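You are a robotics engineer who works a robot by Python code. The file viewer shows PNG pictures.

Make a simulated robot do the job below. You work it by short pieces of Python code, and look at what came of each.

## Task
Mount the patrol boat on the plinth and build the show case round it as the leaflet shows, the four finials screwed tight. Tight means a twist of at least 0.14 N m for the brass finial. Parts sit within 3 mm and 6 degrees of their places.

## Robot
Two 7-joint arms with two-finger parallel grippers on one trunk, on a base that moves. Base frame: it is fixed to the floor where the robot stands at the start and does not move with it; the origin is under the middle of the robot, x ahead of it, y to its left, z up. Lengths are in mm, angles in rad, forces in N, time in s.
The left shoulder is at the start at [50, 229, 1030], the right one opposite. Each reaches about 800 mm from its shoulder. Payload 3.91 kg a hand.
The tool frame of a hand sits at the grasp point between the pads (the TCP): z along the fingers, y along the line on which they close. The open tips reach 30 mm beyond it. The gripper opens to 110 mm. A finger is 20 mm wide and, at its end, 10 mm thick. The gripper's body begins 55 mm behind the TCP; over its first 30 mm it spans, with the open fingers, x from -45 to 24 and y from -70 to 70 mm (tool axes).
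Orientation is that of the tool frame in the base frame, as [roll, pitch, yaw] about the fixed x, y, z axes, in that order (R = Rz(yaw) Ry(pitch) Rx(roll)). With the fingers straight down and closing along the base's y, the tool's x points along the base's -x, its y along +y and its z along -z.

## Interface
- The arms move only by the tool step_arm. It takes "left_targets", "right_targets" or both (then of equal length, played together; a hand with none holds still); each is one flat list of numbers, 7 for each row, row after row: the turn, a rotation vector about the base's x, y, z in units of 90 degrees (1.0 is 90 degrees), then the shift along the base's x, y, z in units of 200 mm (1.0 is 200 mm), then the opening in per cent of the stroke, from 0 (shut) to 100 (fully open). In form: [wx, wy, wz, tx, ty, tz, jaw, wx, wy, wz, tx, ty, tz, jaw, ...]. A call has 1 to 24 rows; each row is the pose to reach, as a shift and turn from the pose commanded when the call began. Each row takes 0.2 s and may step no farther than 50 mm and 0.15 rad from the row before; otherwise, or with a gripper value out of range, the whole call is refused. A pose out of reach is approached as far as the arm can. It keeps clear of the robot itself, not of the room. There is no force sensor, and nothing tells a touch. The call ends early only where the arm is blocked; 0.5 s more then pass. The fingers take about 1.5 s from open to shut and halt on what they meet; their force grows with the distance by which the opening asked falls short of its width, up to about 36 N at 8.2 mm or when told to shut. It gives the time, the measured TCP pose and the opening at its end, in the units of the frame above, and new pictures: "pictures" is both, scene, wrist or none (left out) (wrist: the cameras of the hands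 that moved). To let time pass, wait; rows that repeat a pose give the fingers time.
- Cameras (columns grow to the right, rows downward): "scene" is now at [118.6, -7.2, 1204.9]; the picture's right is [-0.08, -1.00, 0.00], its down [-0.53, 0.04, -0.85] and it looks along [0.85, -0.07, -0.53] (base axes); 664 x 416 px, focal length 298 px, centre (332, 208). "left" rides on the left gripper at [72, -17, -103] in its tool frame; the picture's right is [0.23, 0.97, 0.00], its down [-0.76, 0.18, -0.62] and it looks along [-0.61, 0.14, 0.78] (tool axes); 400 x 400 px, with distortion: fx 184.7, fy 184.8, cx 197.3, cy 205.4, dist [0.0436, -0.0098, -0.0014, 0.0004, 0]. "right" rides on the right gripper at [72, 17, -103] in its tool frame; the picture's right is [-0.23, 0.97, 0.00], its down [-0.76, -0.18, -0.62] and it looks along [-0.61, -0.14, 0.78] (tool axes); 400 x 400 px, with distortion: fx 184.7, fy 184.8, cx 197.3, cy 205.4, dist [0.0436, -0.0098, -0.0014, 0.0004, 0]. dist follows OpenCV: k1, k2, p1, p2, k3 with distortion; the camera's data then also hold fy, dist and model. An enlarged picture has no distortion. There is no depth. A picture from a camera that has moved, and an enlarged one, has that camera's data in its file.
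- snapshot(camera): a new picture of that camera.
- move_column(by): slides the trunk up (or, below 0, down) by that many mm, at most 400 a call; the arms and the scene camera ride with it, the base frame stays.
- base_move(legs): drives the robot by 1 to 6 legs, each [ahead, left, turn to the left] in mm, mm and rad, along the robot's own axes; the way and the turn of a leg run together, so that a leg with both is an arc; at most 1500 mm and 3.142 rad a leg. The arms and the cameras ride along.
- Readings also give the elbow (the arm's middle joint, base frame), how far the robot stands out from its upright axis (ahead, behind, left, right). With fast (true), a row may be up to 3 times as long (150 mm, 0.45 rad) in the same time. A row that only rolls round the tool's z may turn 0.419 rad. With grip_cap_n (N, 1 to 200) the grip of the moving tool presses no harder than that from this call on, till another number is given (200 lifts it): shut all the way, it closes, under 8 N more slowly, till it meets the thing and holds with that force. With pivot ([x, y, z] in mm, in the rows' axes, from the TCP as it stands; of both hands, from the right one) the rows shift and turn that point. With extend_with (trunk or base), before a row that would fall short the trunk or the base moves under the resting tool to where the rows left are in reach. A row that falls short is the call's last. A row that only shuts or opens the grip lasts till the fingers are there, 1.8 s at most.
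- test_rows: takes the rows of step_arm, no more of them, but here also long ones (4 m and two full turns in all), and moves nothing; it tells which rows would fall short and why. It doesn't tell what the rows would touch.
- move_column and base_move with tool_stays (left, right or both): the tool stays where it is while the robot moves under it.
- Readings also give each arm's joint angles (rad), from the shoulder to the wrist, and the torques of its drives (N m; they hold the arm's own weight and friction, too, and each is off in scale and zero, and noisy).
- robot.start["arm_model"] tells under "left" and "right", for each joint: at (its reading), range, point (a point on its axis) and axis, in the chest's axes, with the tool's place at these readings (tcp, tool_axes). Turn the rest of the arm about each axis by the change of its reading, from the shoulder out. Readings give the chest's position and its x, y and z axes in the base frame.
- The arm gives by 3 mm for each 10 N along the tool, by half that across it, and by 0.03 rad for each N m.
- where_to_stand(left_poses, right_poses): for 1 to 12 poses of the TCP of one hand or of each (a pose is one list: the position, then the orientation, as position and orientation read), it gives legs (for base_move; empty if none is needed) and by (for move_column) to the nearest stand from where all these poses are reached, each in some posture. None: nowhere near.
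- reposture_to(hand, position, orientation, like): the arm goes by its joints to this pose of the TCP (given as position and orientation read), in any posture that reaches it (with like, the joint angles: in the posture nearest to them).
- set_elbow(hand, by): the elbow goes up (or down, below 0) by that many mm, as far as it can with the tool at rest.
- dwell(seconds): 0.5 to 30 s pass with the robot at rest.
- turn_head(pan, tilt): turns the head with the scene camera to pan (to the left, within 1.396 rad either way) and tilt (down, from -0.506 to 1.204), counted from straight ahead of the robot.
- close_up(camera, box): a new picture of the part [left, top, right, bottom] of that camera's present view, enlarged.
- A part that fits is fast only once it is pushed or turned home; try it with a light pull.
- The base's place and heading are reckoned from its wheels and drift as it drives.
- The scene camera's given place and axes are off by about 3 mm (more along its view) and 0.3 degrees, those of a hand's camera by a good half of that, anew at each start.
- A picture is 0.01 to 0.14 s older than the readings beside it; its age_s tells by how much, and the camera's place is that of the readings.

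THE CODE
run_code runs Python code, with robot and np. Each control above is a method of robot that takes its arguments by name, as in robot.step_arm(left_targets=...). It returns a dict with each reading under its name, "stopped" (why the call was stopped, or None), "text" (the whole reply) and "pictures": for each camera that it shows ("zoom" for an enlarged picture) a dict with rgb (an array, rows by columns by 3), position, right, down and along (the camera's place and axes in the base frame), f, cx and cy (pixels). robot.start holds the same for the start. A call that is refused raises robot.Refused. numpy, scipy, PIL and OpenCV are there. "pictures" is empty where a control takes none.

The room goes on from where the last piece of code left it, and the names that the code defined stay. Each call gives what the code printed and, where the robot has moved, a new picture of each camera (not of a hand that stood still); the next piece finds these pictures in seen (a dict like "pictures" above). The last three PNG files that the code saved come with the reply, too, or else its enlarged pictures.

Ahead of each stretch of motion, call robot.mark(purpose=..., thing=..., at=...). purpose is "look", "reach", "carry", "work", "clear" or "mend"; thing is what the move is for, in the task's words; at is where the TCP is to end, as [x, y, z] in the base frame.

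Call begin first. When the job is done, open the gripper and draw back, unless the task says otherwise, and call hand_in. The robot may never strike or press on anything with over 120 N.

Request:
begin()

```text
The code runs in /workdir/runs/start0.
time_s: 0.0
left_position: [505.8, 222.2, 1046.8]
left_orientation: [3.141, 0.002, -3.141]
left_width: 110.1
left_joint angles: [1.848, 0.637, -1.33, 1.354, 1.717, -2.011, 0.778]
left_joint torques: [13.72, -0.46, 6.08, -1.37, 0.03, -0.02, 0.06]
left_elbow: [296.5, 398.1, 1104.4]
right_position: [382.6, -169.1, 954.5]
right_orientation: [3.14, -0.001, 3.14]
right_width: 110.0
right_joint angles: [1.463, 0.733, -1.047, 2.032, -1.436, 2.011, -1.834]
right_joint torques: [12.77, 0.69, 6.11, 0.21, 0.05, -0.06, 0.06]
right_elbow: [292.3, -423.7, 1014.8]
trunk travel left (down, up): [-250.0, 253.0]
robot x, y, heading: [0.5, 0.8, 0.003]
stands out: [554.0, 295.0, 467.0, 493.0]
chest position: [0.8, 1.6, 1029.5]
chest axes: [[1.0, 0.0, 0.0], [0.0, 1.0, 0.0], [0.0, 0.0, 1.0]]
head pan, tilt: [-0.08, 0.559]
at 0 s; pictures: scene, right, left
```

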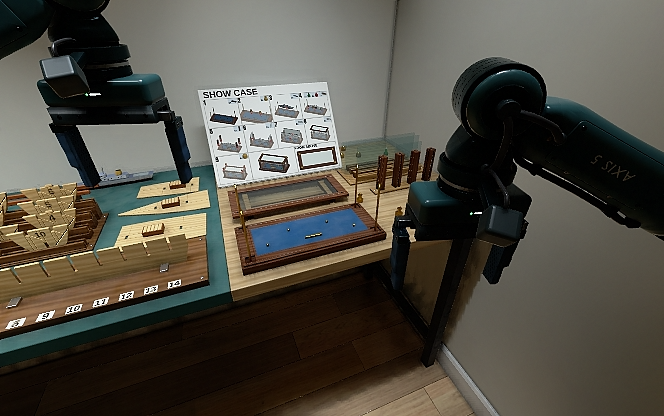

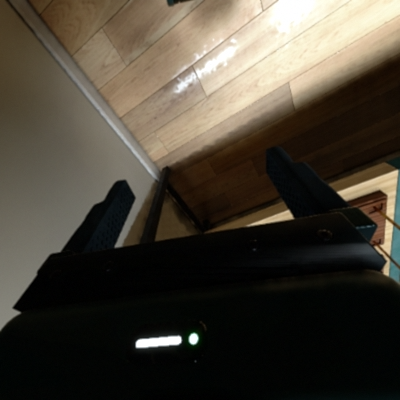

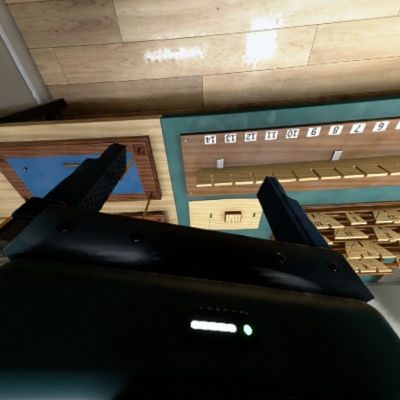

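```python
from PIL import Image
import json
def save(p,name,scale=1):
    im=Image.fromarray(p['rgb'])
    if scale!=1: im=im.resize((int(im.width*scale),int(im.height*scale)),Image.LANCZOS)
    im.save(name)
r=robot.close_up(camera='scene',box=[195,75,345,190])
print(r['text']); print({k:v for k,v in r['pictures']['zoom'].items() if k!='rgb'}, r['pictures']['zoom']['rgb'].shape)
save(r['pictures']['zoom'],'a.png')
r=robot.close_up(camera='scene',box=[215,125,445,285])
save(r['pictures']['zoom'],'b.png')
print(robot.start.keys())
print(robot.start['arm_model'])
```

```text
3.62 times; it has an f, cx and cy of its own
{'position': array([ 118.6,   -7.2, 1204.9]), 'right': array([-0.0796, -0.9968,  0.    ]), 'down': array([-0.5275,  0.0421, -0.8485]), 'along': array([ 0.8458, -0.0675, -0.5292]), 'f': 1076.5, 'cx': 556.3, 'cy': 481.1, 'age_s': 0.04} (416, 664, 3)
dict_keys(['stopped', 'text', 'time_s', 'left_position', 'left_orientation', 'left_width', 'left_joint angles', 'left_joint torques', 'left_elbow', 'right_position', 'right_orientation', 'right_width', 'right_joint angles', 'right_joint torques', 'right_elbow', 'trunk travel left (down, up)', 'robot x, y, heading', 'stands out', 'chest position', 'chest axes', 'head pan, tilt', 'pictures', 'arm_model'])
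{'left': {'at': [1.8483, 0.63722, -1.33064, 1.35472, 1.71758, -2.0101, 0.77859], 'range': [[-1.15192, 2.96706], [-0.40143, 2.56563], [-2.56563, 2.56563], [0.03491, 2.51327], [-2.86234, 2.86234], [-2.00713, 2.00713], [-3.00197, 3.00197]], 'point': [[50.0, 164.6, 0.0], [50.0, 229.0, 0.0], [121.9, 284.3, 20.5], [299.5, 397.8, 76.0], [374.4, 351.8, 119.4], [505.9, 222.3, 206.2], [505.9, 222.3, 151.2]], 'axis': [[0.0, -1.0, 0.0], [-0.2739, 0.0, 0.9618], [-0.773, -0.5949, -0.2201], [0.4021, -0.1911, -0.8954], [-0.6449, 0.6351, -0.4252], [-0.7017, -0.7124, 0.0003], [0.0003, 0.0001, 1.0]], 'slides': [False, False, False, False, False, False, False], 'tcp': [505.9, 222.2, 16.2], 'tool_axes': [[-1.0, -0.0007, 0.0003], [-0.0007, 1.0, -0.0001], [-0.0003, -0.0001, -1.0]]}, 'right': {'at': [1.46224, 0.73286, -1.04667, 2.03069, -1.4371, 2.00992, -1.83452], 'range': [[-1.15192, 2.96706], [-0.40143, 2.56563], [-2.56563, 2.56563], [0.03491, 2.51327], [-2.86234, 2.86234], [-2.00713, 2.00713], [-3.00197, 3.00197]], 'point': [[50.0, -164.6, 0.0], [50.0, -229.0, 0.0], [118.7, -291.2, -7.5], [291.7, -423.5, -16.3], [333.2, -345.9, 27.0], [381.4, -167.7, 113.8], [381.5, -167.7, 58.8]], 'axis': [[0.0, -1.0, 0.0], [-0.1083, 0.0, -0.9941], [0.7389, -0.6689, -0.0805], [-0.239, -0.372, 0.8969], [0.2365, 0.8736, 0.4254], [-0.9652, 0.2614, -0.0002], [0.0002, 0.0001, -1.0]], 'slides': [False, False, False, False, False, False, False], 'tcp': [381.5, -167.7, -76.2], 'tool_axes': [[-1.0, 0.0007, -0.0002], [0.0007, 1.0, 0.0001], [0.0002, 0.0001, -1.0]]}}
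at 0 s; pictures: a.png, b.png
```

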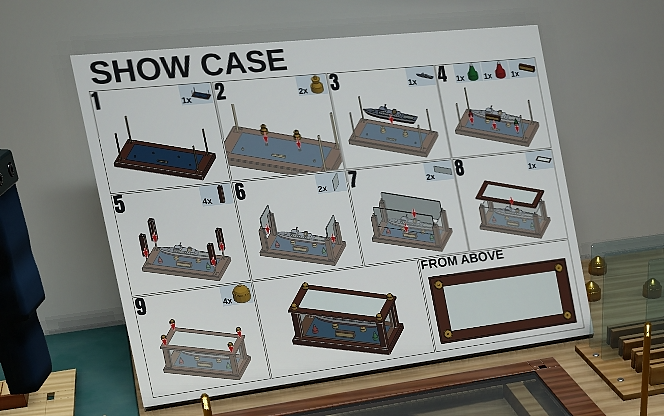

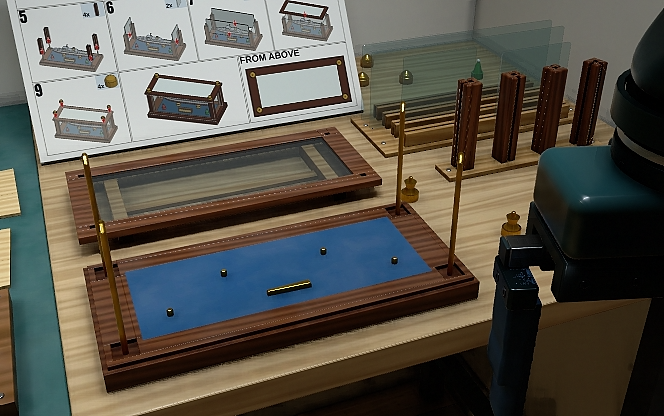

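```python
def zoom(box,name=None,cam='scene',scale=1):
    r=robot.close_up(camera=cam,box=box)
    p=r['pictures']['zoom']
    if name: save(p,name,scale)
    return p
zoom([200,85,275,132],'a.png',scale=2)
zoom([262,82,337,129],'b.png',scale=2)
zoom([205,116,280,163],'c.png',scale=2)
```

```text
at 0 s; pictures: a.png, b.png, c.png
```

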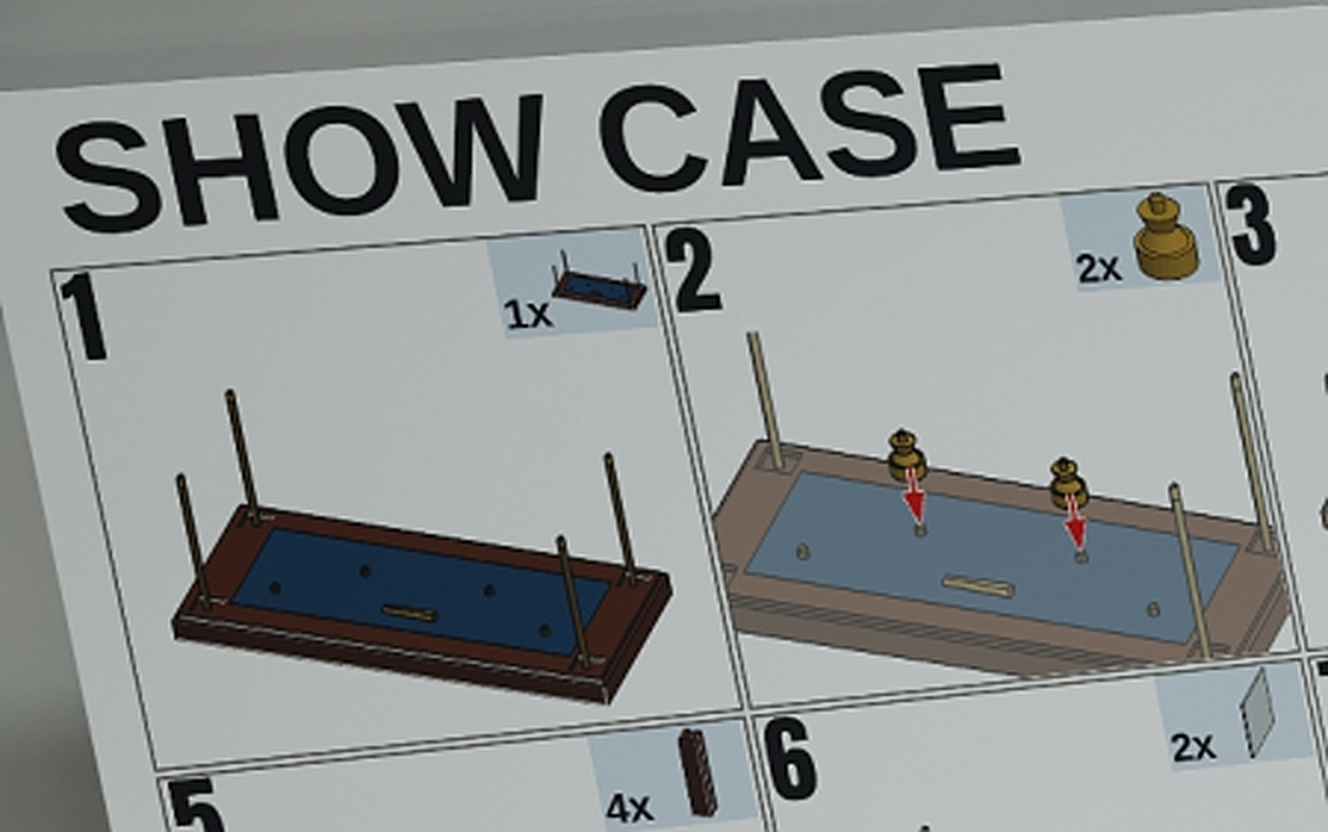

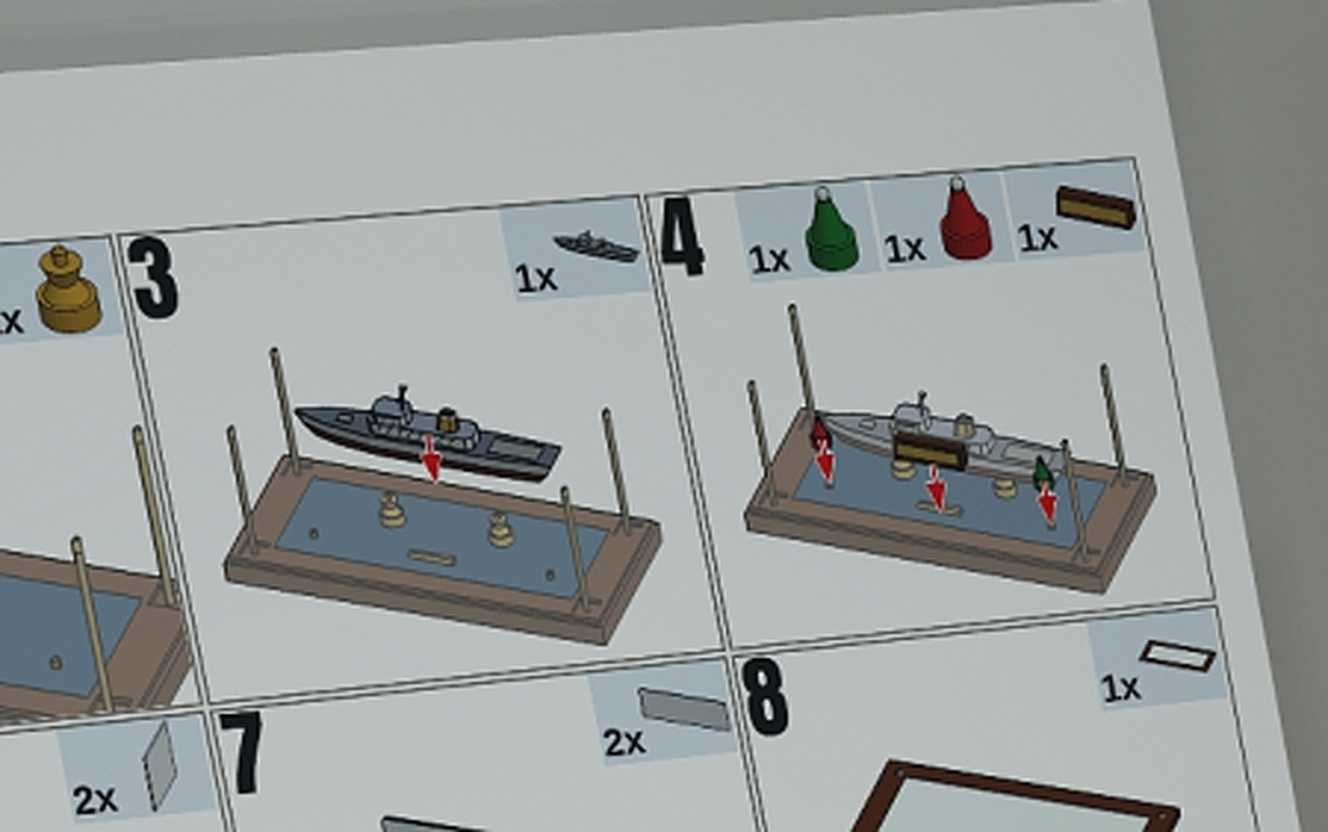

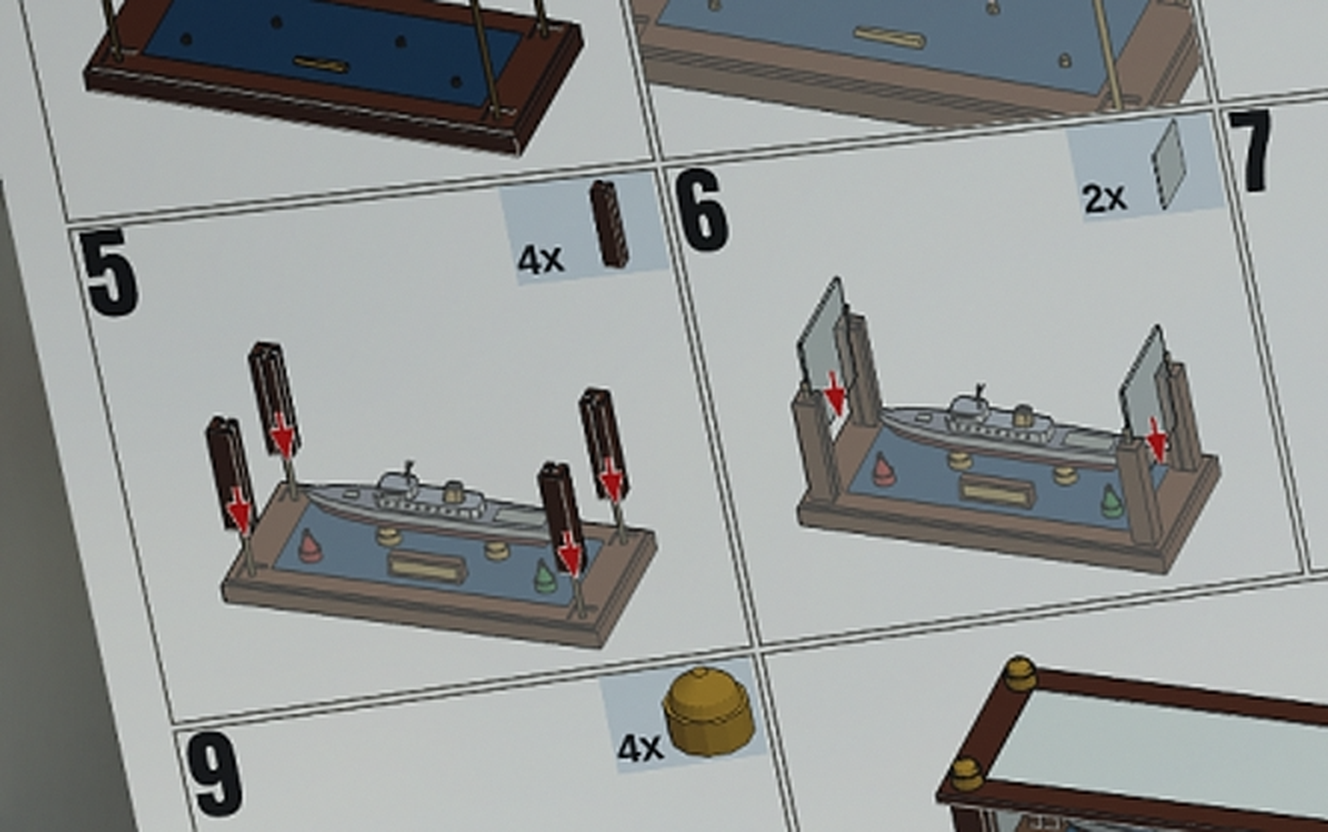

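```python
zoom([265,110,340,157],'a.png',scale=2)
zoom([215,140,290,187],'b.png',scale=2)
zoom([335,125,445,195],'c.png',scale=2)
```

```text
at 0 s; pictures: a.png, b.png, c.png
```

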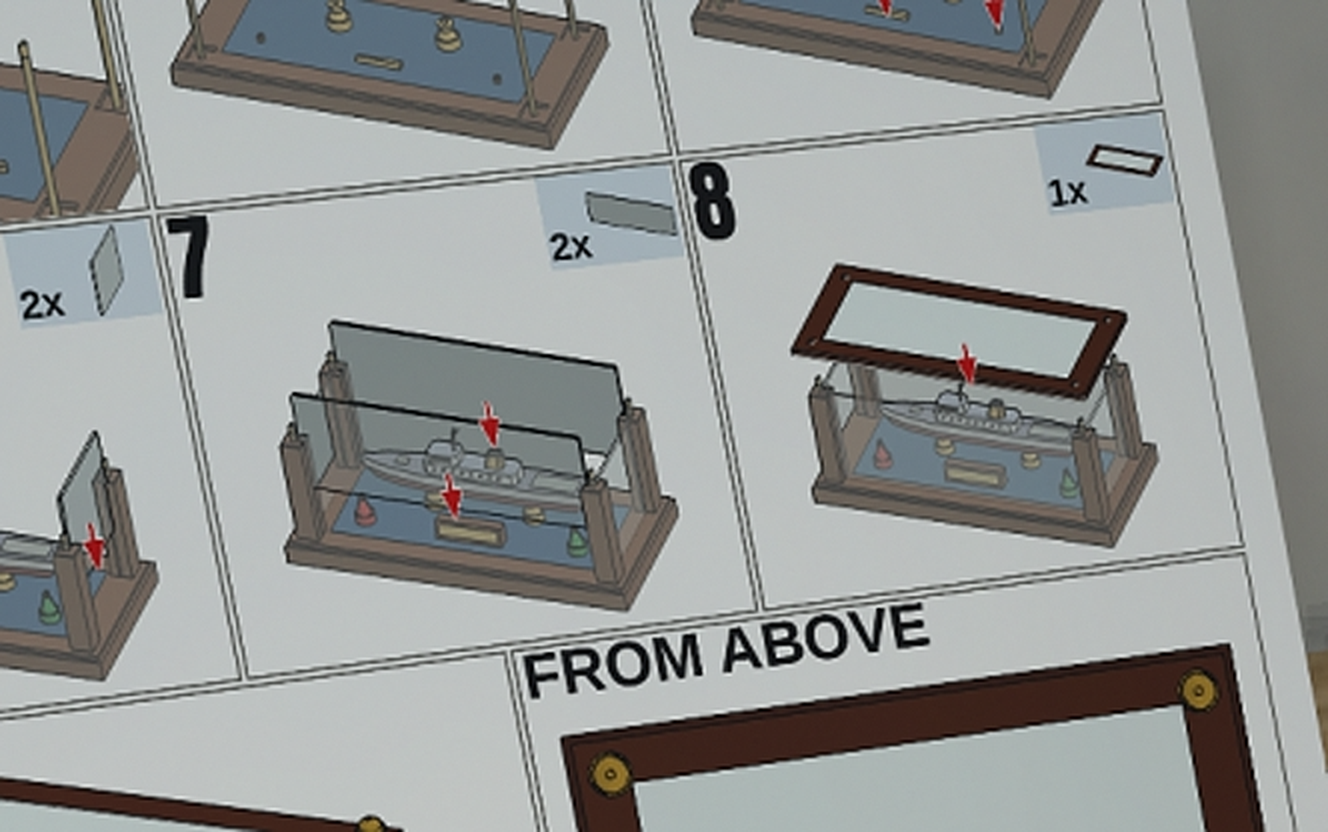

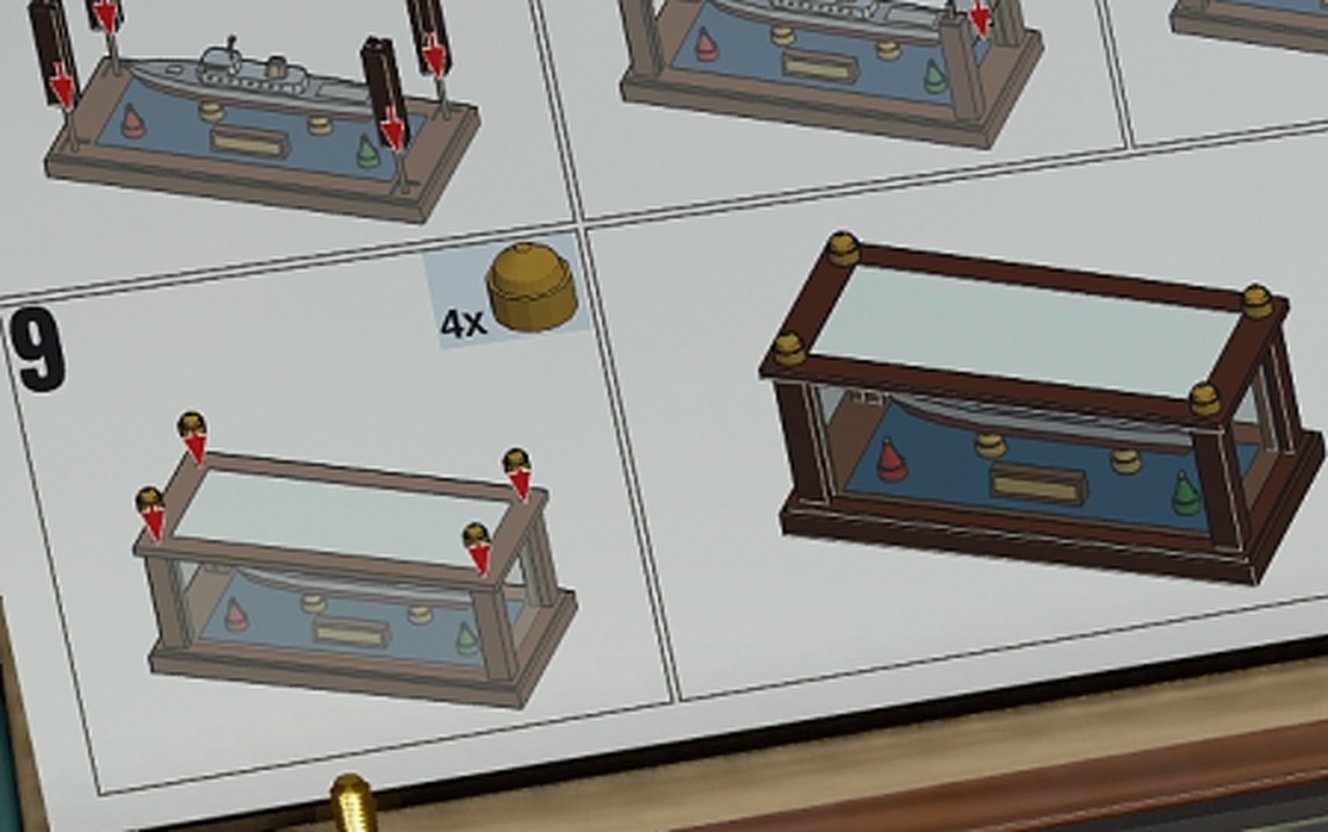

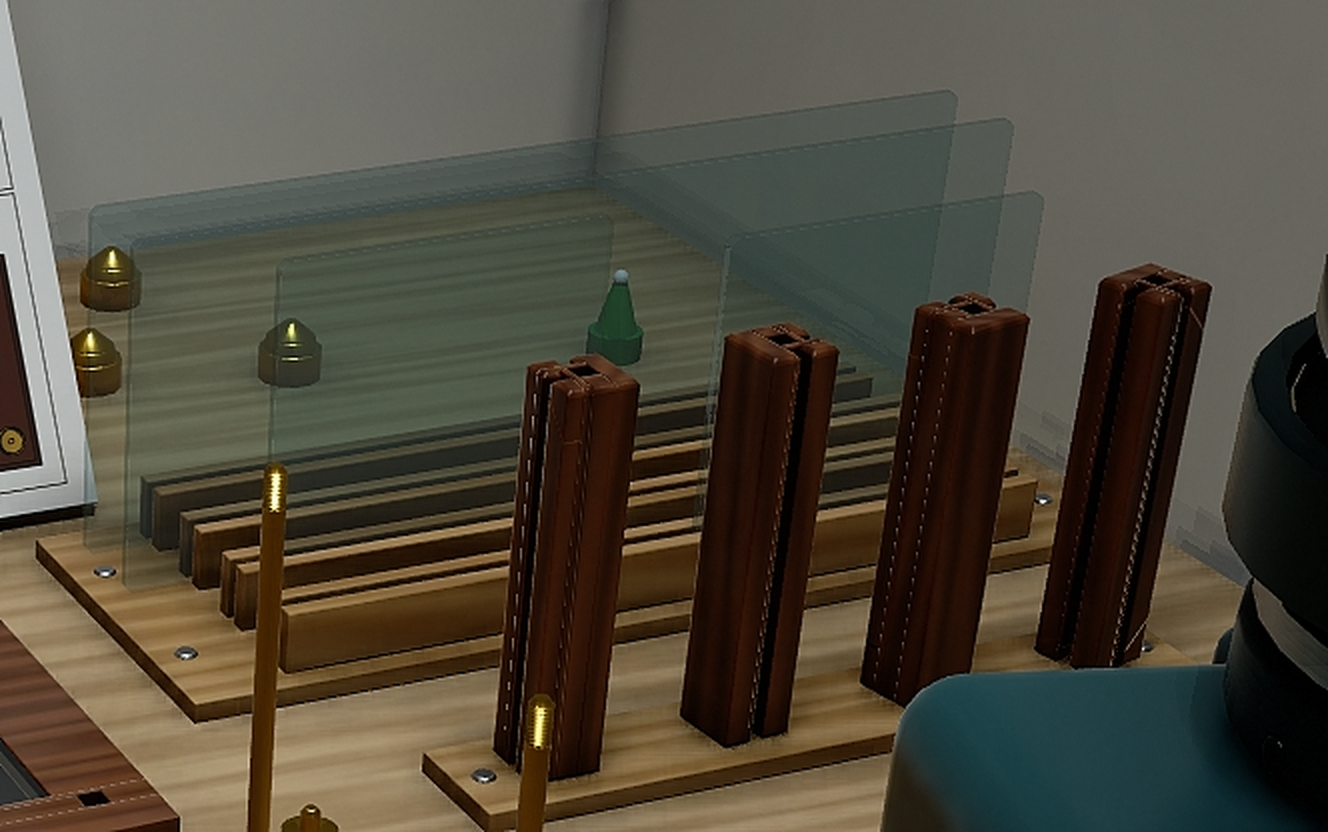

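```python
zoom([60,140,200,228],'a.png',scale=2)
zoom([225,175,405,288],'b.png',scale=2)
zoom([360,170,440,220],'c.png',scale=2)
```

```text
at 0 s; pictures: a.png, b.png, c.png
```

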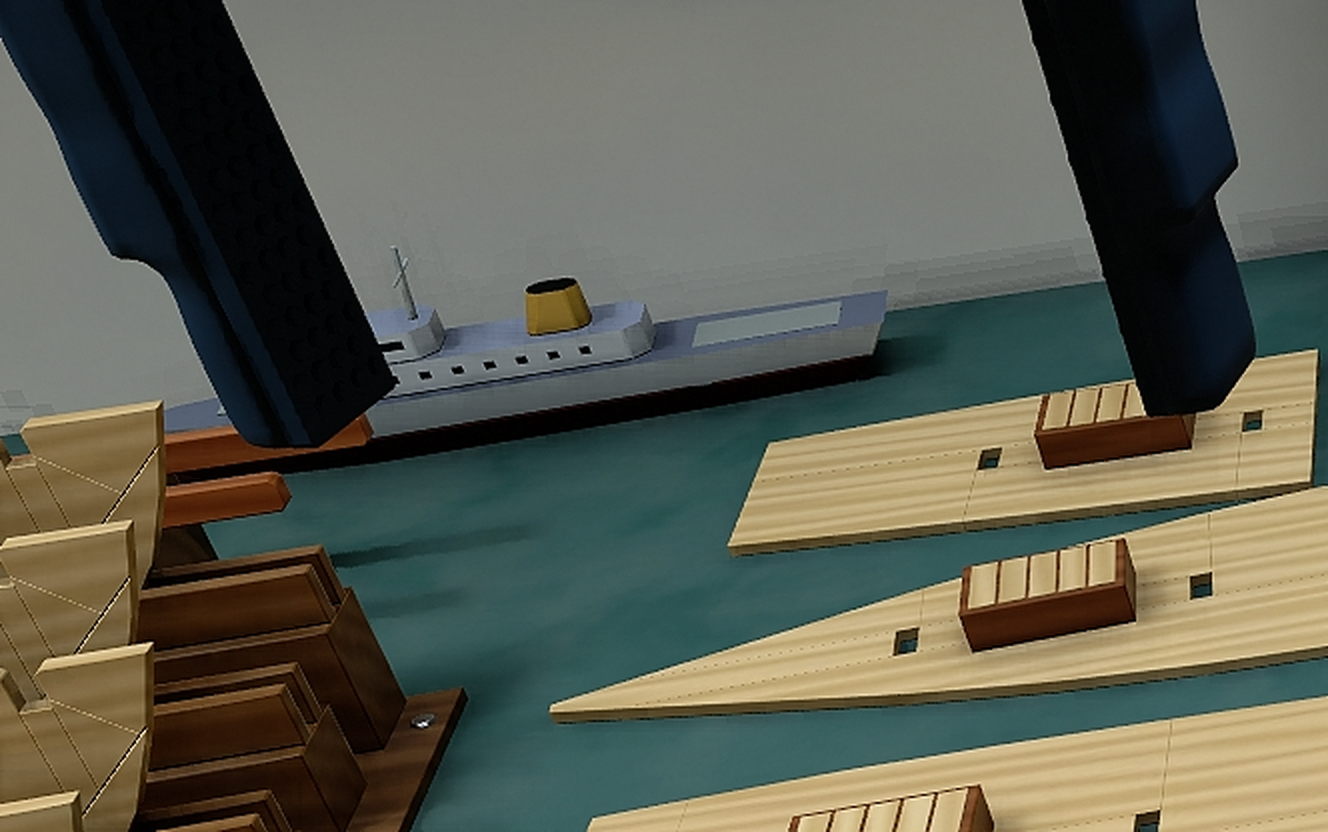

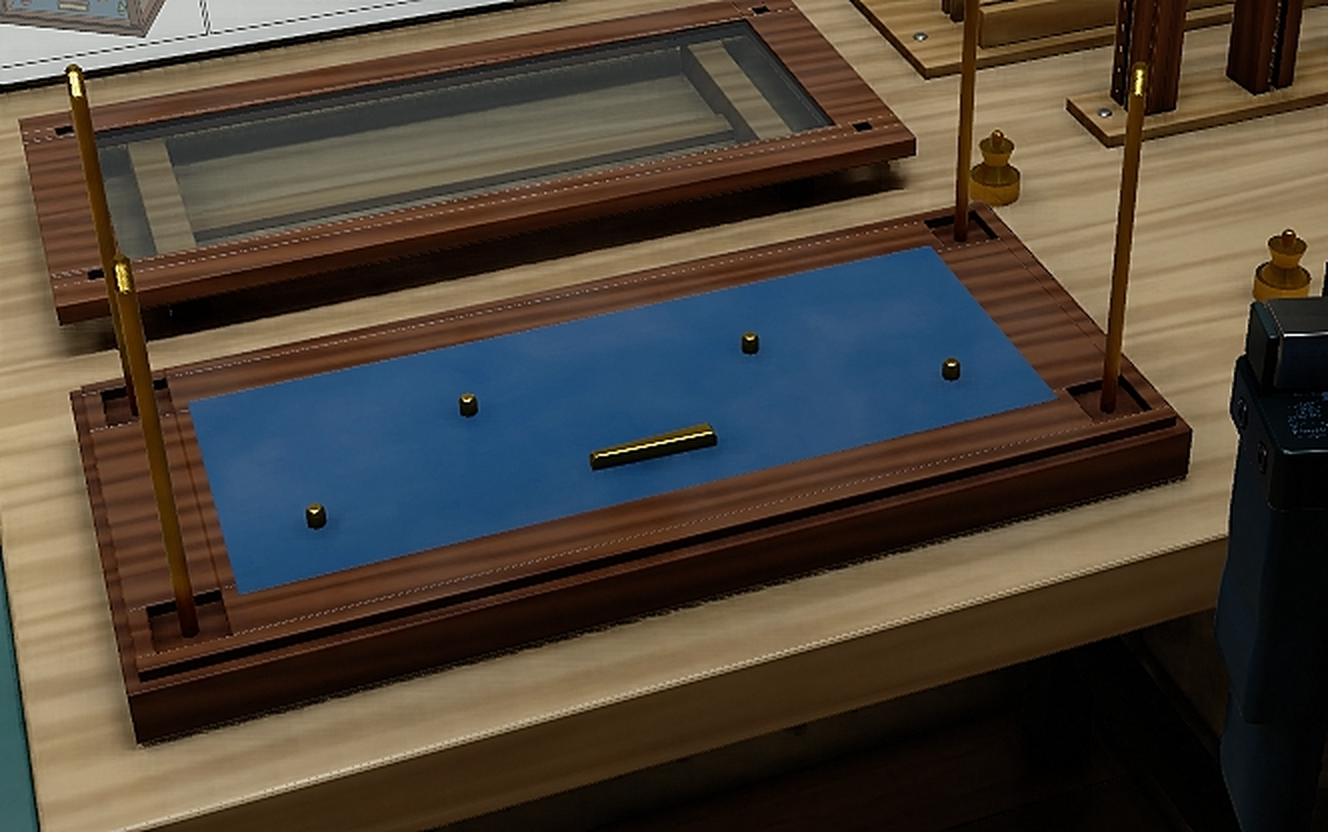

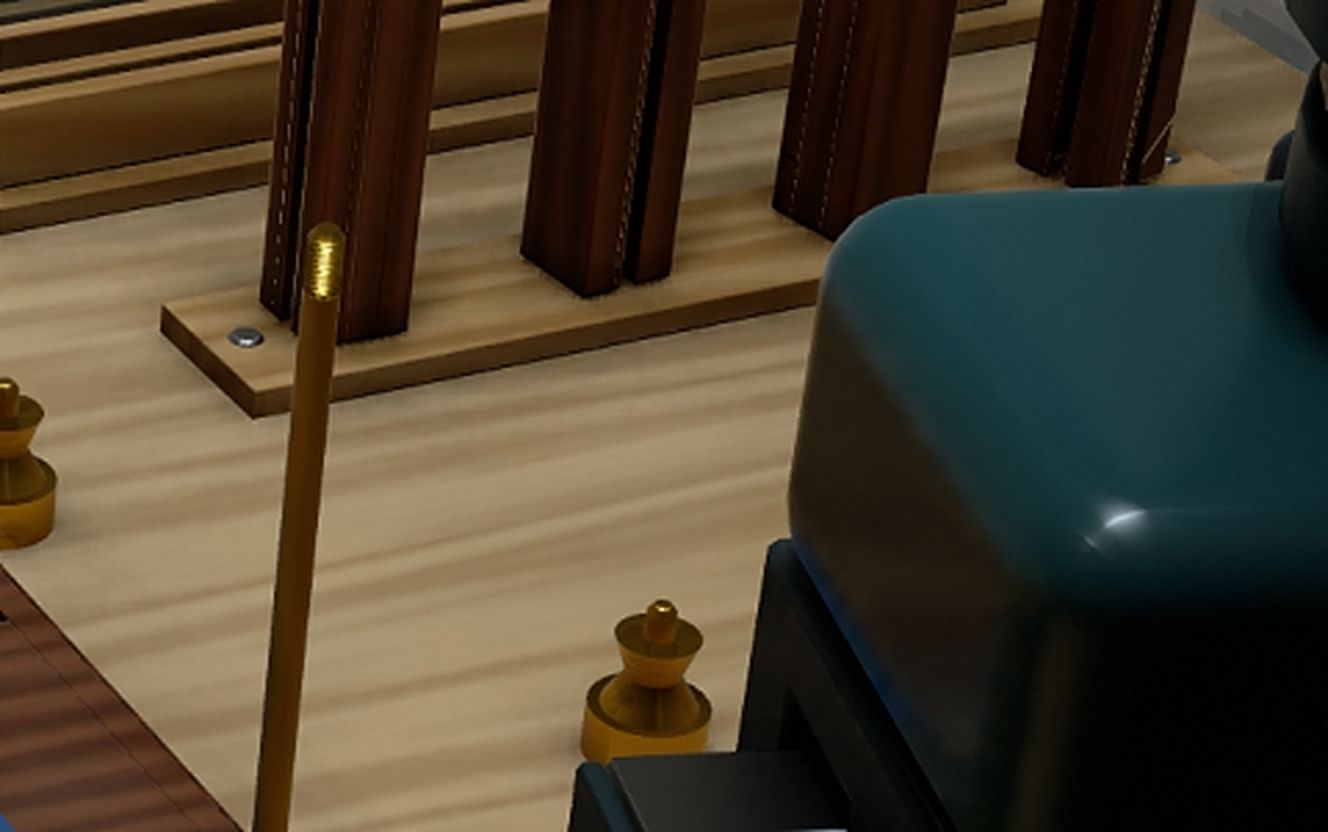

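```python
import cv2, pickle
from scipy.spatial.transform import Rotation as Rot
from scipy.optimize import least_squares
from PIL import ImageDraw
def camR(p):
    R=np.array([p['right'],p['down'],p['along']],float).T
    U,S,Vt=np.linalg.svd(R); return U@Vt
def Kof(p):
    return np.array([[p['f'],0,p['cx']],[0,p.get('fy',p['f']),p['cy']],[0,0,1.]])
def ray(p,uv):
    uv=np.array(uv,float)
    if p.get('dist') is not None:
        n=cv2.undistortPoints(uv.reshape(1,1,2),Kof(p),np.array(p['dist'],float)).ravel()
    else: n=np.array([(uv[0]-p['cx'])/p['f'],(uv[1]-p['cy'])/p['f']])
    d=camR(p)@np.array([n[0],n[1],1.]); return np.array(p['position'],float),d/np.linalg.norm(d)
def onz(p,uv,z):
    o,d=ray(p,uv); return o+d*(z-o[2])/d[2]
def proj(p,X):
    X=np.atleast_2d(np.array(X,float)); c=(X-np.array(p['position']))@camR(p)
    if p.get('dist') is not None:
        return cv2.projectPoints(c,np.zeros(3),np.zeros(3),Kof(p),np.array(p['dist'],float))[0].reshape(-1,2)
    return np.c_[p['cx']+p['f']*c[:,0]/c[:,2],p['cy']+p['f']*c[:,1]/c[:,2]]
def tri(*obs):
    A=np.zeros((3,3));b=np.zeros(3);rs=[]
    for p,uv in obs:
        o,d=ray(p,uv);M=np.eye(3)-np.outer(d,d);A+=M;b+=M@o;rs.append((o,M))
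    X=np.linalg.solve(A,b); return X,[round(float(np.linalg.norm(M@(X-o))),1) for o,M in rs]
np.set_printoptions(precision=2,suppress=True,linewidth=150)
S0={}
S0['plinth']=zoom([225,175,405,288])
S0['rack']=zoom([335,125,445,195])
S0['boat']=zoom([60,140,200,228])
S0['L']=zoom([0,110,180,290],'a.png',cam='left',scale=2)
S0['R']=zoom([280,130,400,290],'b.png',cam='right',scale=2)
for k,p in S0.items(): print(k,p['rgb'].shape,{a:b for a,b in p.items() if a!='rgb'})
print({a:b for a,b in robot.start['pictures']['left'].items() if a!='rgb'})
```

```text
plinth (416, 664, 3) {'position': array([ 118.6,   -7.2, 1204.9]), 'right': array([-0.08, -1.  ,  0.  ]), 'down': array([-0.53,  0.04, -0.85]), 'along': array([ 0.85, -0.07, -0.53]), 'f': 1095.5, 'cx': 394.6, 'cy': 121.5, 'age_s': 0.04}
rack (416, 664, 3) {'position': array([ 118.6,   -7.2, 1204.9]), 'right': array([-0.08, -1.  ,  0.  ]), 'down': array([-0.53,  0.04, -0.85]), 'along': array([ 0.85, -0.07, -0.53]), 'f': 1768.5, 'cx': -12.7, 'cy': 493.3, 'age_s': 0.04}
boat (416, 664, 3) {'position': array([ 118.6,   -7.2, 1204.9]), 'right': array([-0.08, -1.  ,  0.  ]), 'down': array([-0.53,  0.04, -0.85]), 'along': array([ 0.85, -0.07, -0.53]), 'f': 1406.8, 'cx': 1286.9, 'cy': 321.5, 'age_s': 0.04}
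L (400, 400, 3) {'position': array([ 433.9,  206.3, 1148.9]), 'right': array([-0.23,  0.97, -0.  ]), 'down': array([0.76, 0.18, 0.62]), 'along': array([ 0.61,  0.14, -0.78]), 'f': 414.9, 'cx': 433.4, 'cy': 211.3, 'age_s': 0.046}
R (400, 400, 3) {'position': array([ 309.6, -149.5, 1058.4]), 'right': array([0.23, 0.97, 0.  ]), 'down': array([ 0.76, -0.18,  0.62]), 'along': array([ 0.61, -0.14, -0.78]), 'f': 469.0, 'cx': -103.6, 'cy': 188.1, 'age_s': 0.055}
{'position': array([ 433.9,  206.3, 1148.9]), 'right': array([-0.23,  0.97, -0.  ]), 'down': array([0.76, 0.18, 0.62]), 'along': array([ 0.61,  0.14, -0.78]), 'f': 184.7, 'cx': 197.3, 'cy': 205.4, 'fy': 184.8, 'dist': array([ 0.04, -0.01, -0.  ,  0.  ,  0.  ]), 'model': 'radial', 'age_s': 0.046}
at 0 s; pictures: a.png, b.png
```

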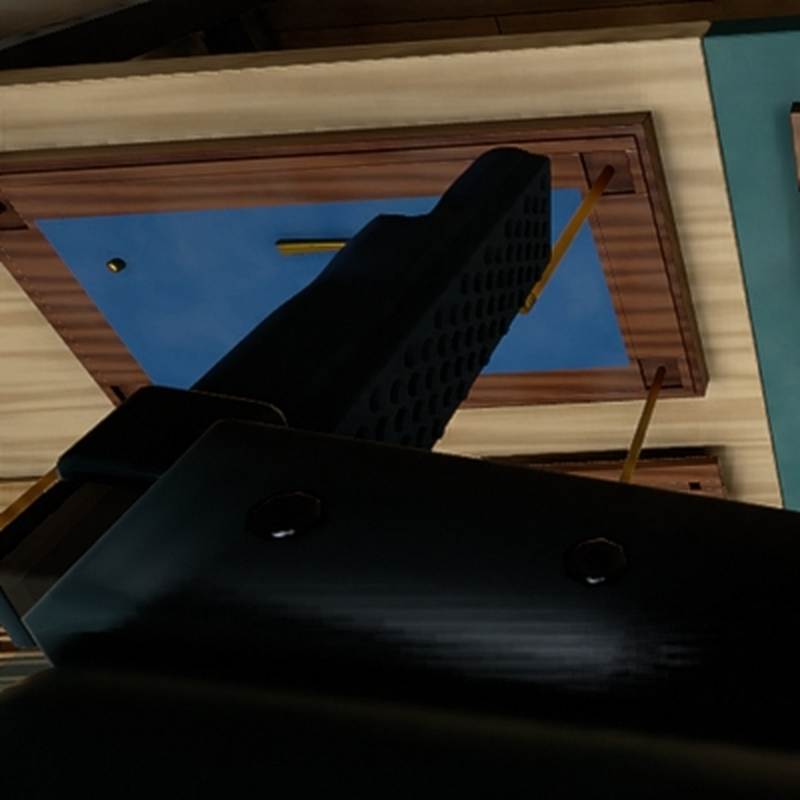

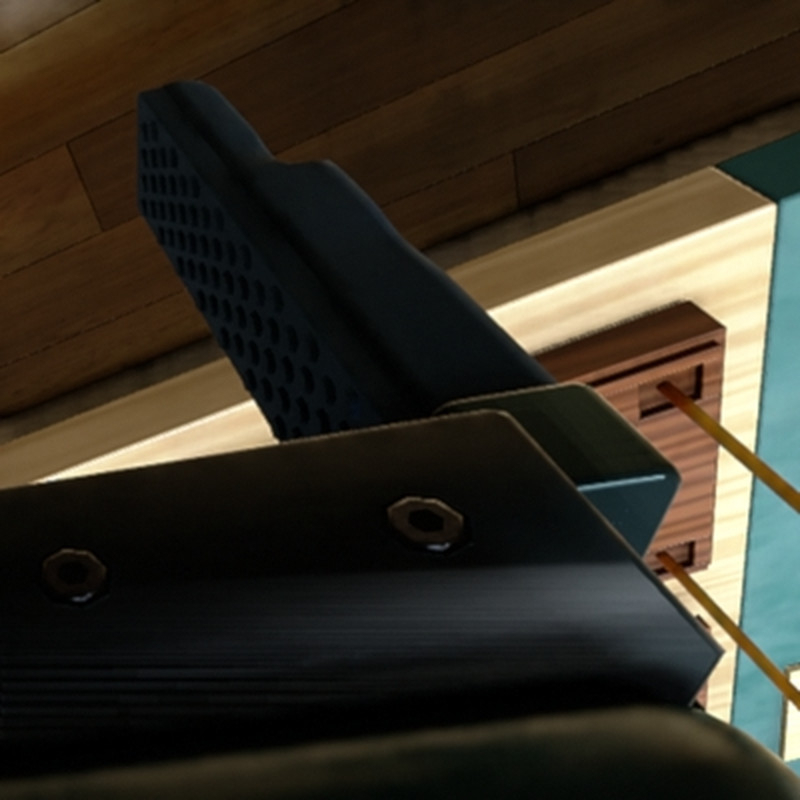

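```python
h=lambda u,v:(u/2,v/2)
P=S0['plinth'];L=S0['L'];Rr=S0['R']
print('blue FL',tri((P,h(240,593)),(L,h(583,189))))
print('blue BL',tri((P,h(190,404)),(L,h(629,366))))
print('blue FR',tri((P,h(1056,400)),(L,h(34,220))))
print('rod FL base',tri((P,h(190,634)),(L,h(608,170)),(Rr,h(664,388))))
print('rod FL top',tri((P,h(122,258)),(L,h(523,312))))
print('plinth bottom FL',tri((P,h(139,746)),(L,h(650,112)),(Rr,h(689,299))))
print('table edge',tri((P,h(38,832)),(L,h(704,37))))
print('buoy pin R',tri((P,h(951,362)),(L,h(113,267))))
```

```text
blue FL (array([614.1 , 113.17, 782.89]), [0.6, 0.6])
blue BL (array([706.95, 140.28, 785.33]), [0.4, 0.4])
blue FR (array([ 689.13, -139.81,  782.55]), [0.6, 0.6])
rod FL base (array([604.3 , 124.3 , 779.78]), [2.4, 1.1, 2.9])
rod FL top (array([603.12, 125.29, 905.32]), [0.4, 0.4])
plinth bottom FL (array([580.16, 137.95, 760.32]), [1.9, 0.7, 1.9])
table edge (array([540.33, 158.31, 767.48]), [0.8, 0.8])
buoy pin R (array([ 704.08, -106.92,  788.45]), [1.2, 1.2])
at 0 s; pictures: none, as the robot has not moved
```

```python
sc=robot.start['pictures']['scene']
th=0.288
def T(X): 
    X=np.array(X);c,s=np.cos(th),np.sin(th);return np.array([c*X[0]+s*X[1],-s*X[0]+c*X[1],X[2]])
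def show(n,X): print(n,np.round(X),'table',np.round(T(X)))
for n,uv,z in [('blueFL',(240,593),783),('blueBL',(190,404),783),('blueFR',(1056,400),783),('blueBR',(929,246),783),('ped1',(995,195),760),('ped2',(1280,295),760),('edge',(600,703),760),('edge2',(1227,537),760),('lidFL',(58,305),790),('lidFR',(916,138),790),('lidBL',(20,120),790)]:
    show(n,onz(P,h(*uv),z))
K=S0['rack']
for n,uv,z in [('fin1',(110,300),760),('fin2',(95,385),760),('fin3',(290,375),760),('green',(614,355),760),('post1',(555,765),766),('post4',(1085,655),766),('rackFL',(195,720),760),('rackBL',(37,557),760),('corner',(595,185),760),('wallR',(1240,585),760)]:
    show(n,onz(K,h(*uv),z))
B=S0['boat']
for n,uv,z in [('stern',(872,378),760),('boat mid',(400,455),760),('wall',(1000,298),760)]:
    show(n,onz(B,h(*uv),z))
for n,uv,z in [('leafL',(219,187),760),('leafR',(341,168),760),('tableleg',(428,366),0),('wallfloor',(437,363),0),('wallfloor2',(480,415),0)]:
    show(n,onz(sc,uv,z))
```

```text
blueFL [615. 113. 783.] table [621. -66. 783.]
blueBL [710. 141. 783.] table [721. -66. 783.]
blueFR [ 689. -140.  783.] table [ 621. -330.  783.]
blueBR [ 787. -111.  783.] table [ 723. -330.  783.]
ped1 [ 859. -148.  760.] table [ 782. -386.  760.]
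ped2 [ 779. -242.  760.] table [ 678. -453.  760.]
edge [585.  10. 760.] table [ 564. -157.  760.]
edge2 [ 644. -188.  760.] table [ 564. -363.  760.]
lidFL [762. 193. 790.] table [785. -32. 790.]
lidFR [ 854. -115.  790.] table [ 787. -353.  790.]
lidBL [897. 234. 790.] table [926. -30. 790.]
fin1 [1272. -146.  760.] table [1178. -502.  760.]
fin2 [1197. -133.  760.] table [1110. -467.  760.]
fin3 [1200. -198.  760.] table [1095. -530.  760.]
green [1209. -308.  760.] table [1072. -639.  760.]
post1 [ 917. -223.  766.] table [ 816. -474.  766.]
post4 [ 968. -382.  766.] table [ 820. -642.  766.]
rackFL [ 961. -134.  760.] table [ 883. -402.  760.]
rackBL [1067. -101.  760.] table [ 994. -400.  760.]
corner [1375. -340.  760.] table [1222. -716.  760.]
wallR [1020. -448.  760.] table [ 851. -719.  760.]
stern [1053.  519.  760.] table [1157.  199.  760.]
boat mid [1006.  652.  760.] table [1150.  339.  760.]
wall [1118.  500.  760.] table [1214.  162.  760.]
leafL [984. 285. 760.] table [1025.   -7.  760.]
leafR [1098. -118.  760.] table [1020. -425.  760.]
tableleg [ 783. -458.    0.] table [ 620. -662.    0.]
wallfloor [ 792. -500.    0.] table [ 618. -705.    0.]
wallfloor2 [ 591. -582.    0.] table [ 402. -726.    0.]
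at 0 s; pictures: none, as the robot has not moved
```

```python
def Tinv(X):
    X=np.array(X,float);c,s=np.cos(th),np.sin(th);return np.array([c*X[0]-s*X[1],s*X[0]+c*X[1],X[2]])
Rz=lambda a:Rot.from_rotvec([0,0,a]).as_matrix()
Ry=lambda a:Rot.from_rotvec([0,a,0]).as_matrix()
Rx=lambda a:Rot.from_rotvec([a,0,0]).as_matrix()
D0=np.diag([-1.,1,-1])
def ori(yaw,tilt=0): return Rz(yaw)@Ry(-tilt)@D0   # tilt>0: fingers point ahead
def rpy(R): return Rot.from_matrix(R).as_euler('xyz').tolist()
def pose(Xt,yaw=0,tilt=0): return Tinv(Xt).tolist()+rpy(ori(th+yaw,tilt))
for n,hand,ps in [('fin1 down','right',[pose([1178,-502,795])]),('fin1 t.5','right',[pose([1168,-502,795],0,.5)]),('green','right',[pose([1072,-639,795])]),('boat','left',[pose([1152,320,795],-np.pi/2)]),
   ('work','right',[pose([782,-386,795]),pose([610,-52,1000]),pose([610,-344,1000]),pose([820,-642,990]),pose([980,-560,880],np.pi/2)])]:
    try:
        r=robot.where_to_stand(**{hand+'_poses':ps}); print(n,r['text'])
    except Exception as e: print(n,e)
```

```text
fin1 down legs: None
by: None
fin1 t.5 legs: [[450.0, -225.0, 0.0], [0.0, 0.0, 1.571]]
by: -200.0
green legs: [[450.0, -225.0, 0.0], [0.0, 0.0, 1.571]]
by: -200.0
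boat legs: [[225.0, 525.0, 0.0], [0.0, 0.0, -1.047]]
by: 0.0
work legs: [[375.0, -225.0, 0.0], [0.0, 0.0, 1.047]]
by: 0.0
at 0 s; pictures: scene
```

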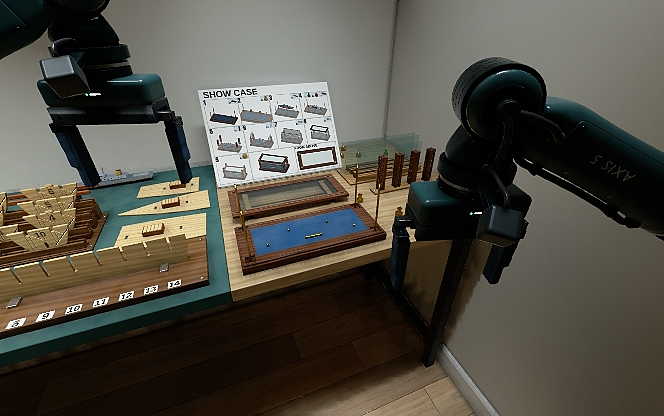

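```python
robot.mark(purpose='look',thing='patrol boat',at=[506,222,1047])
r=robot.turn_head(pan=0.6,tilt=0.95)
print(r['text'])
S0['look1']=r['pictures']['scene']
save(r['pictures']['scene'],'a.png',2)
```

```text
time_s: 1.4
left_position: [505.8, 222.2, 1046.8]
left_orientation: [3.141, 0.002, -3.141]
left_width: 110.1
left_joint angles: [1.848, 0.637, -1.33, 1.354, 1.717, -2.011, 0.778]
left_joint torques: [13.76, -0.55, 6.08, -1.34, 0.05, -0.04, 0.05]
left_elbow: [296.5, 398.1, 1104.4]
right_position: [382.6, -169.1, 954.5]
right_orientation: [3.14, -0.001, 3.14]
right_width: 110.0
right_joint angles: [1.463, 0.733, -1.047, 2.032, -1.436, 2.011, -1.834]
right_joint torques: [12.43, -0.14, 5.73, 0.13, -0.01, -0.07, 0.11]
right_elbow: [292.3, -423.7, 1014.8]
trunk travel left (down, up): [-250.0, 253.0]
robot x, y, heading: [0.5, 0.8, 0.003]
stands out: [554.0, 295.0, 467.0, 493.0]
chest position: [0.8, 1.6, 1029.5]
chest axes: [[1.0, 0.0, 0.0], [0.0, 1.0, 0.0], [0.0, 0.0, 1.0]]
head pan, tilt: [0.6, 0.949]
at 1 s; pictures: scene, a.png
```

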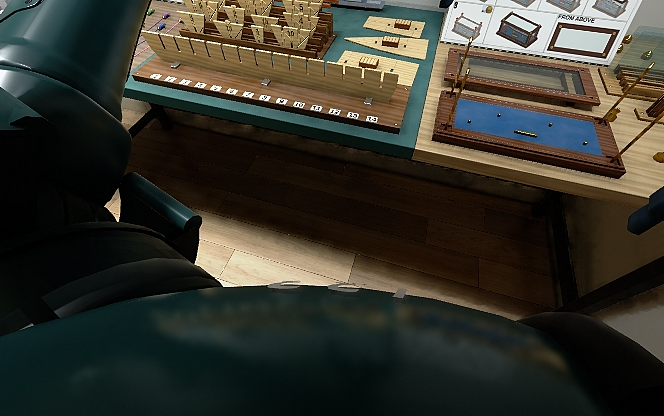

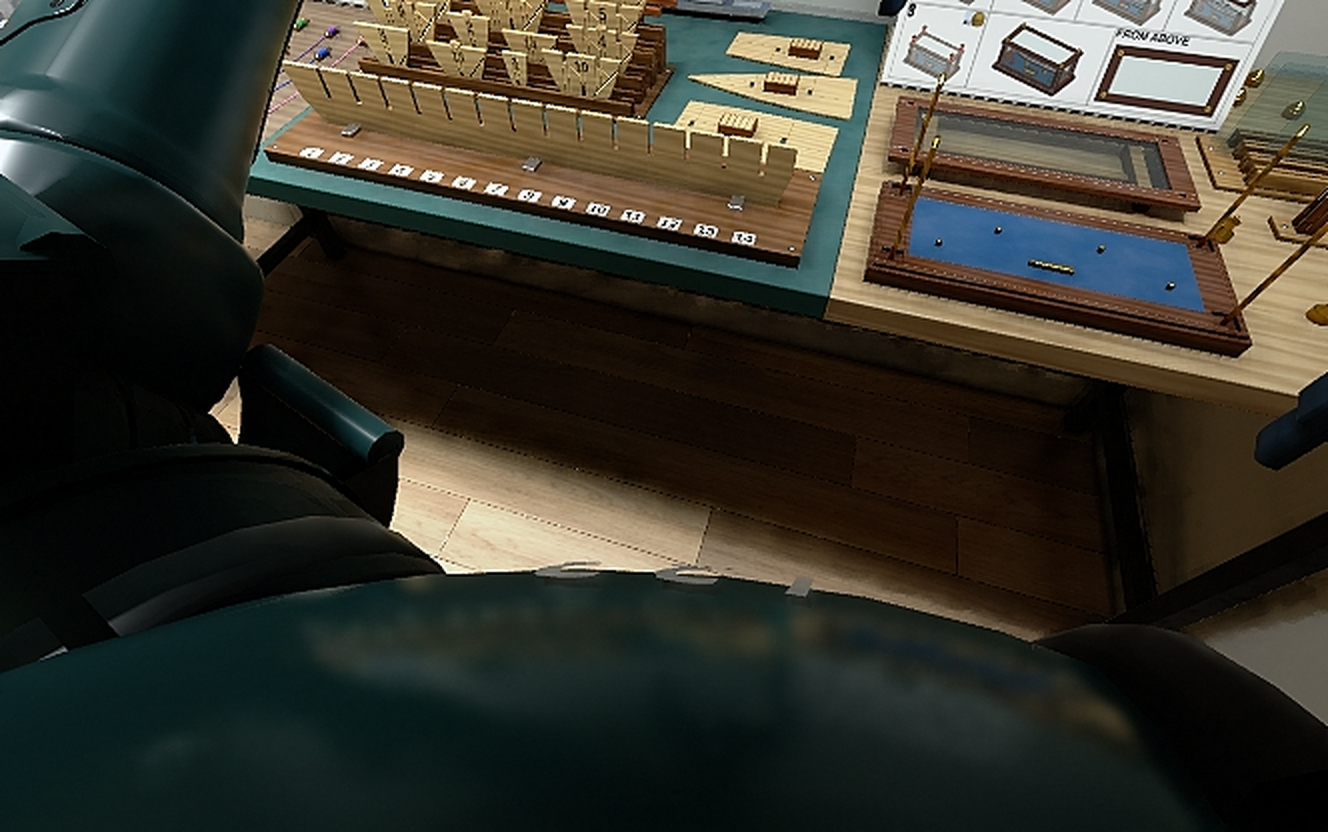

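```python
AM=robot.start['arm_model']
def fk(hand,q):
    m=AM[hand];R=np.eye(3);t=np.zeros(3);pts=[]
    for i in range(7):
        a=np.array(m['axis'][i]);a=a/np.linalg.norm(a);p=np.array(m['point'][i])
        pts.append(R@p+t)
        Ri=Rot.from_rotvec(a*(q[i]-m['at'][i])).as_matrix()
        t=t+R@(p-Ri@p);R=R@Ri
    Rt=np.array(m['tool_axes']).T
    return R@np.array(m['tcp'])+t,R@Rt,np.array(pts)
import re
seenst=set()
for hand in ['left','right']:
  for X in [1060,1100,1130,1160,1180,1200,1220]:
    for Y in [-250,-100,50,200,320,450]:
        r=robot.where_to_stand(**{hand+'_poses':[pose([X,Y,1000])]})
        lg=r.get('legs')
        if lg:
            x,y=lg[0][:2];a=sum(l[2] for l in lg)
            t=T([x,y,0]);key=(round(t[0]),round(t[1]),round(a-th,2))
            if key not in seenst: seenst.add(key)
print(sorted(seenst,key=lambda k:(k[2],k[0])))
```

```text
[(352, 131, -1.33), (360, -107, -1.33), (365, 439, -1.33), (368, -344, -1.33), (352, 131, -0.81), (360, -107, -0.81), (344, 368, 1.28), (352, 131, 1.28), (360, -107, 1.28)]
at 1 s; pictures: scene
```

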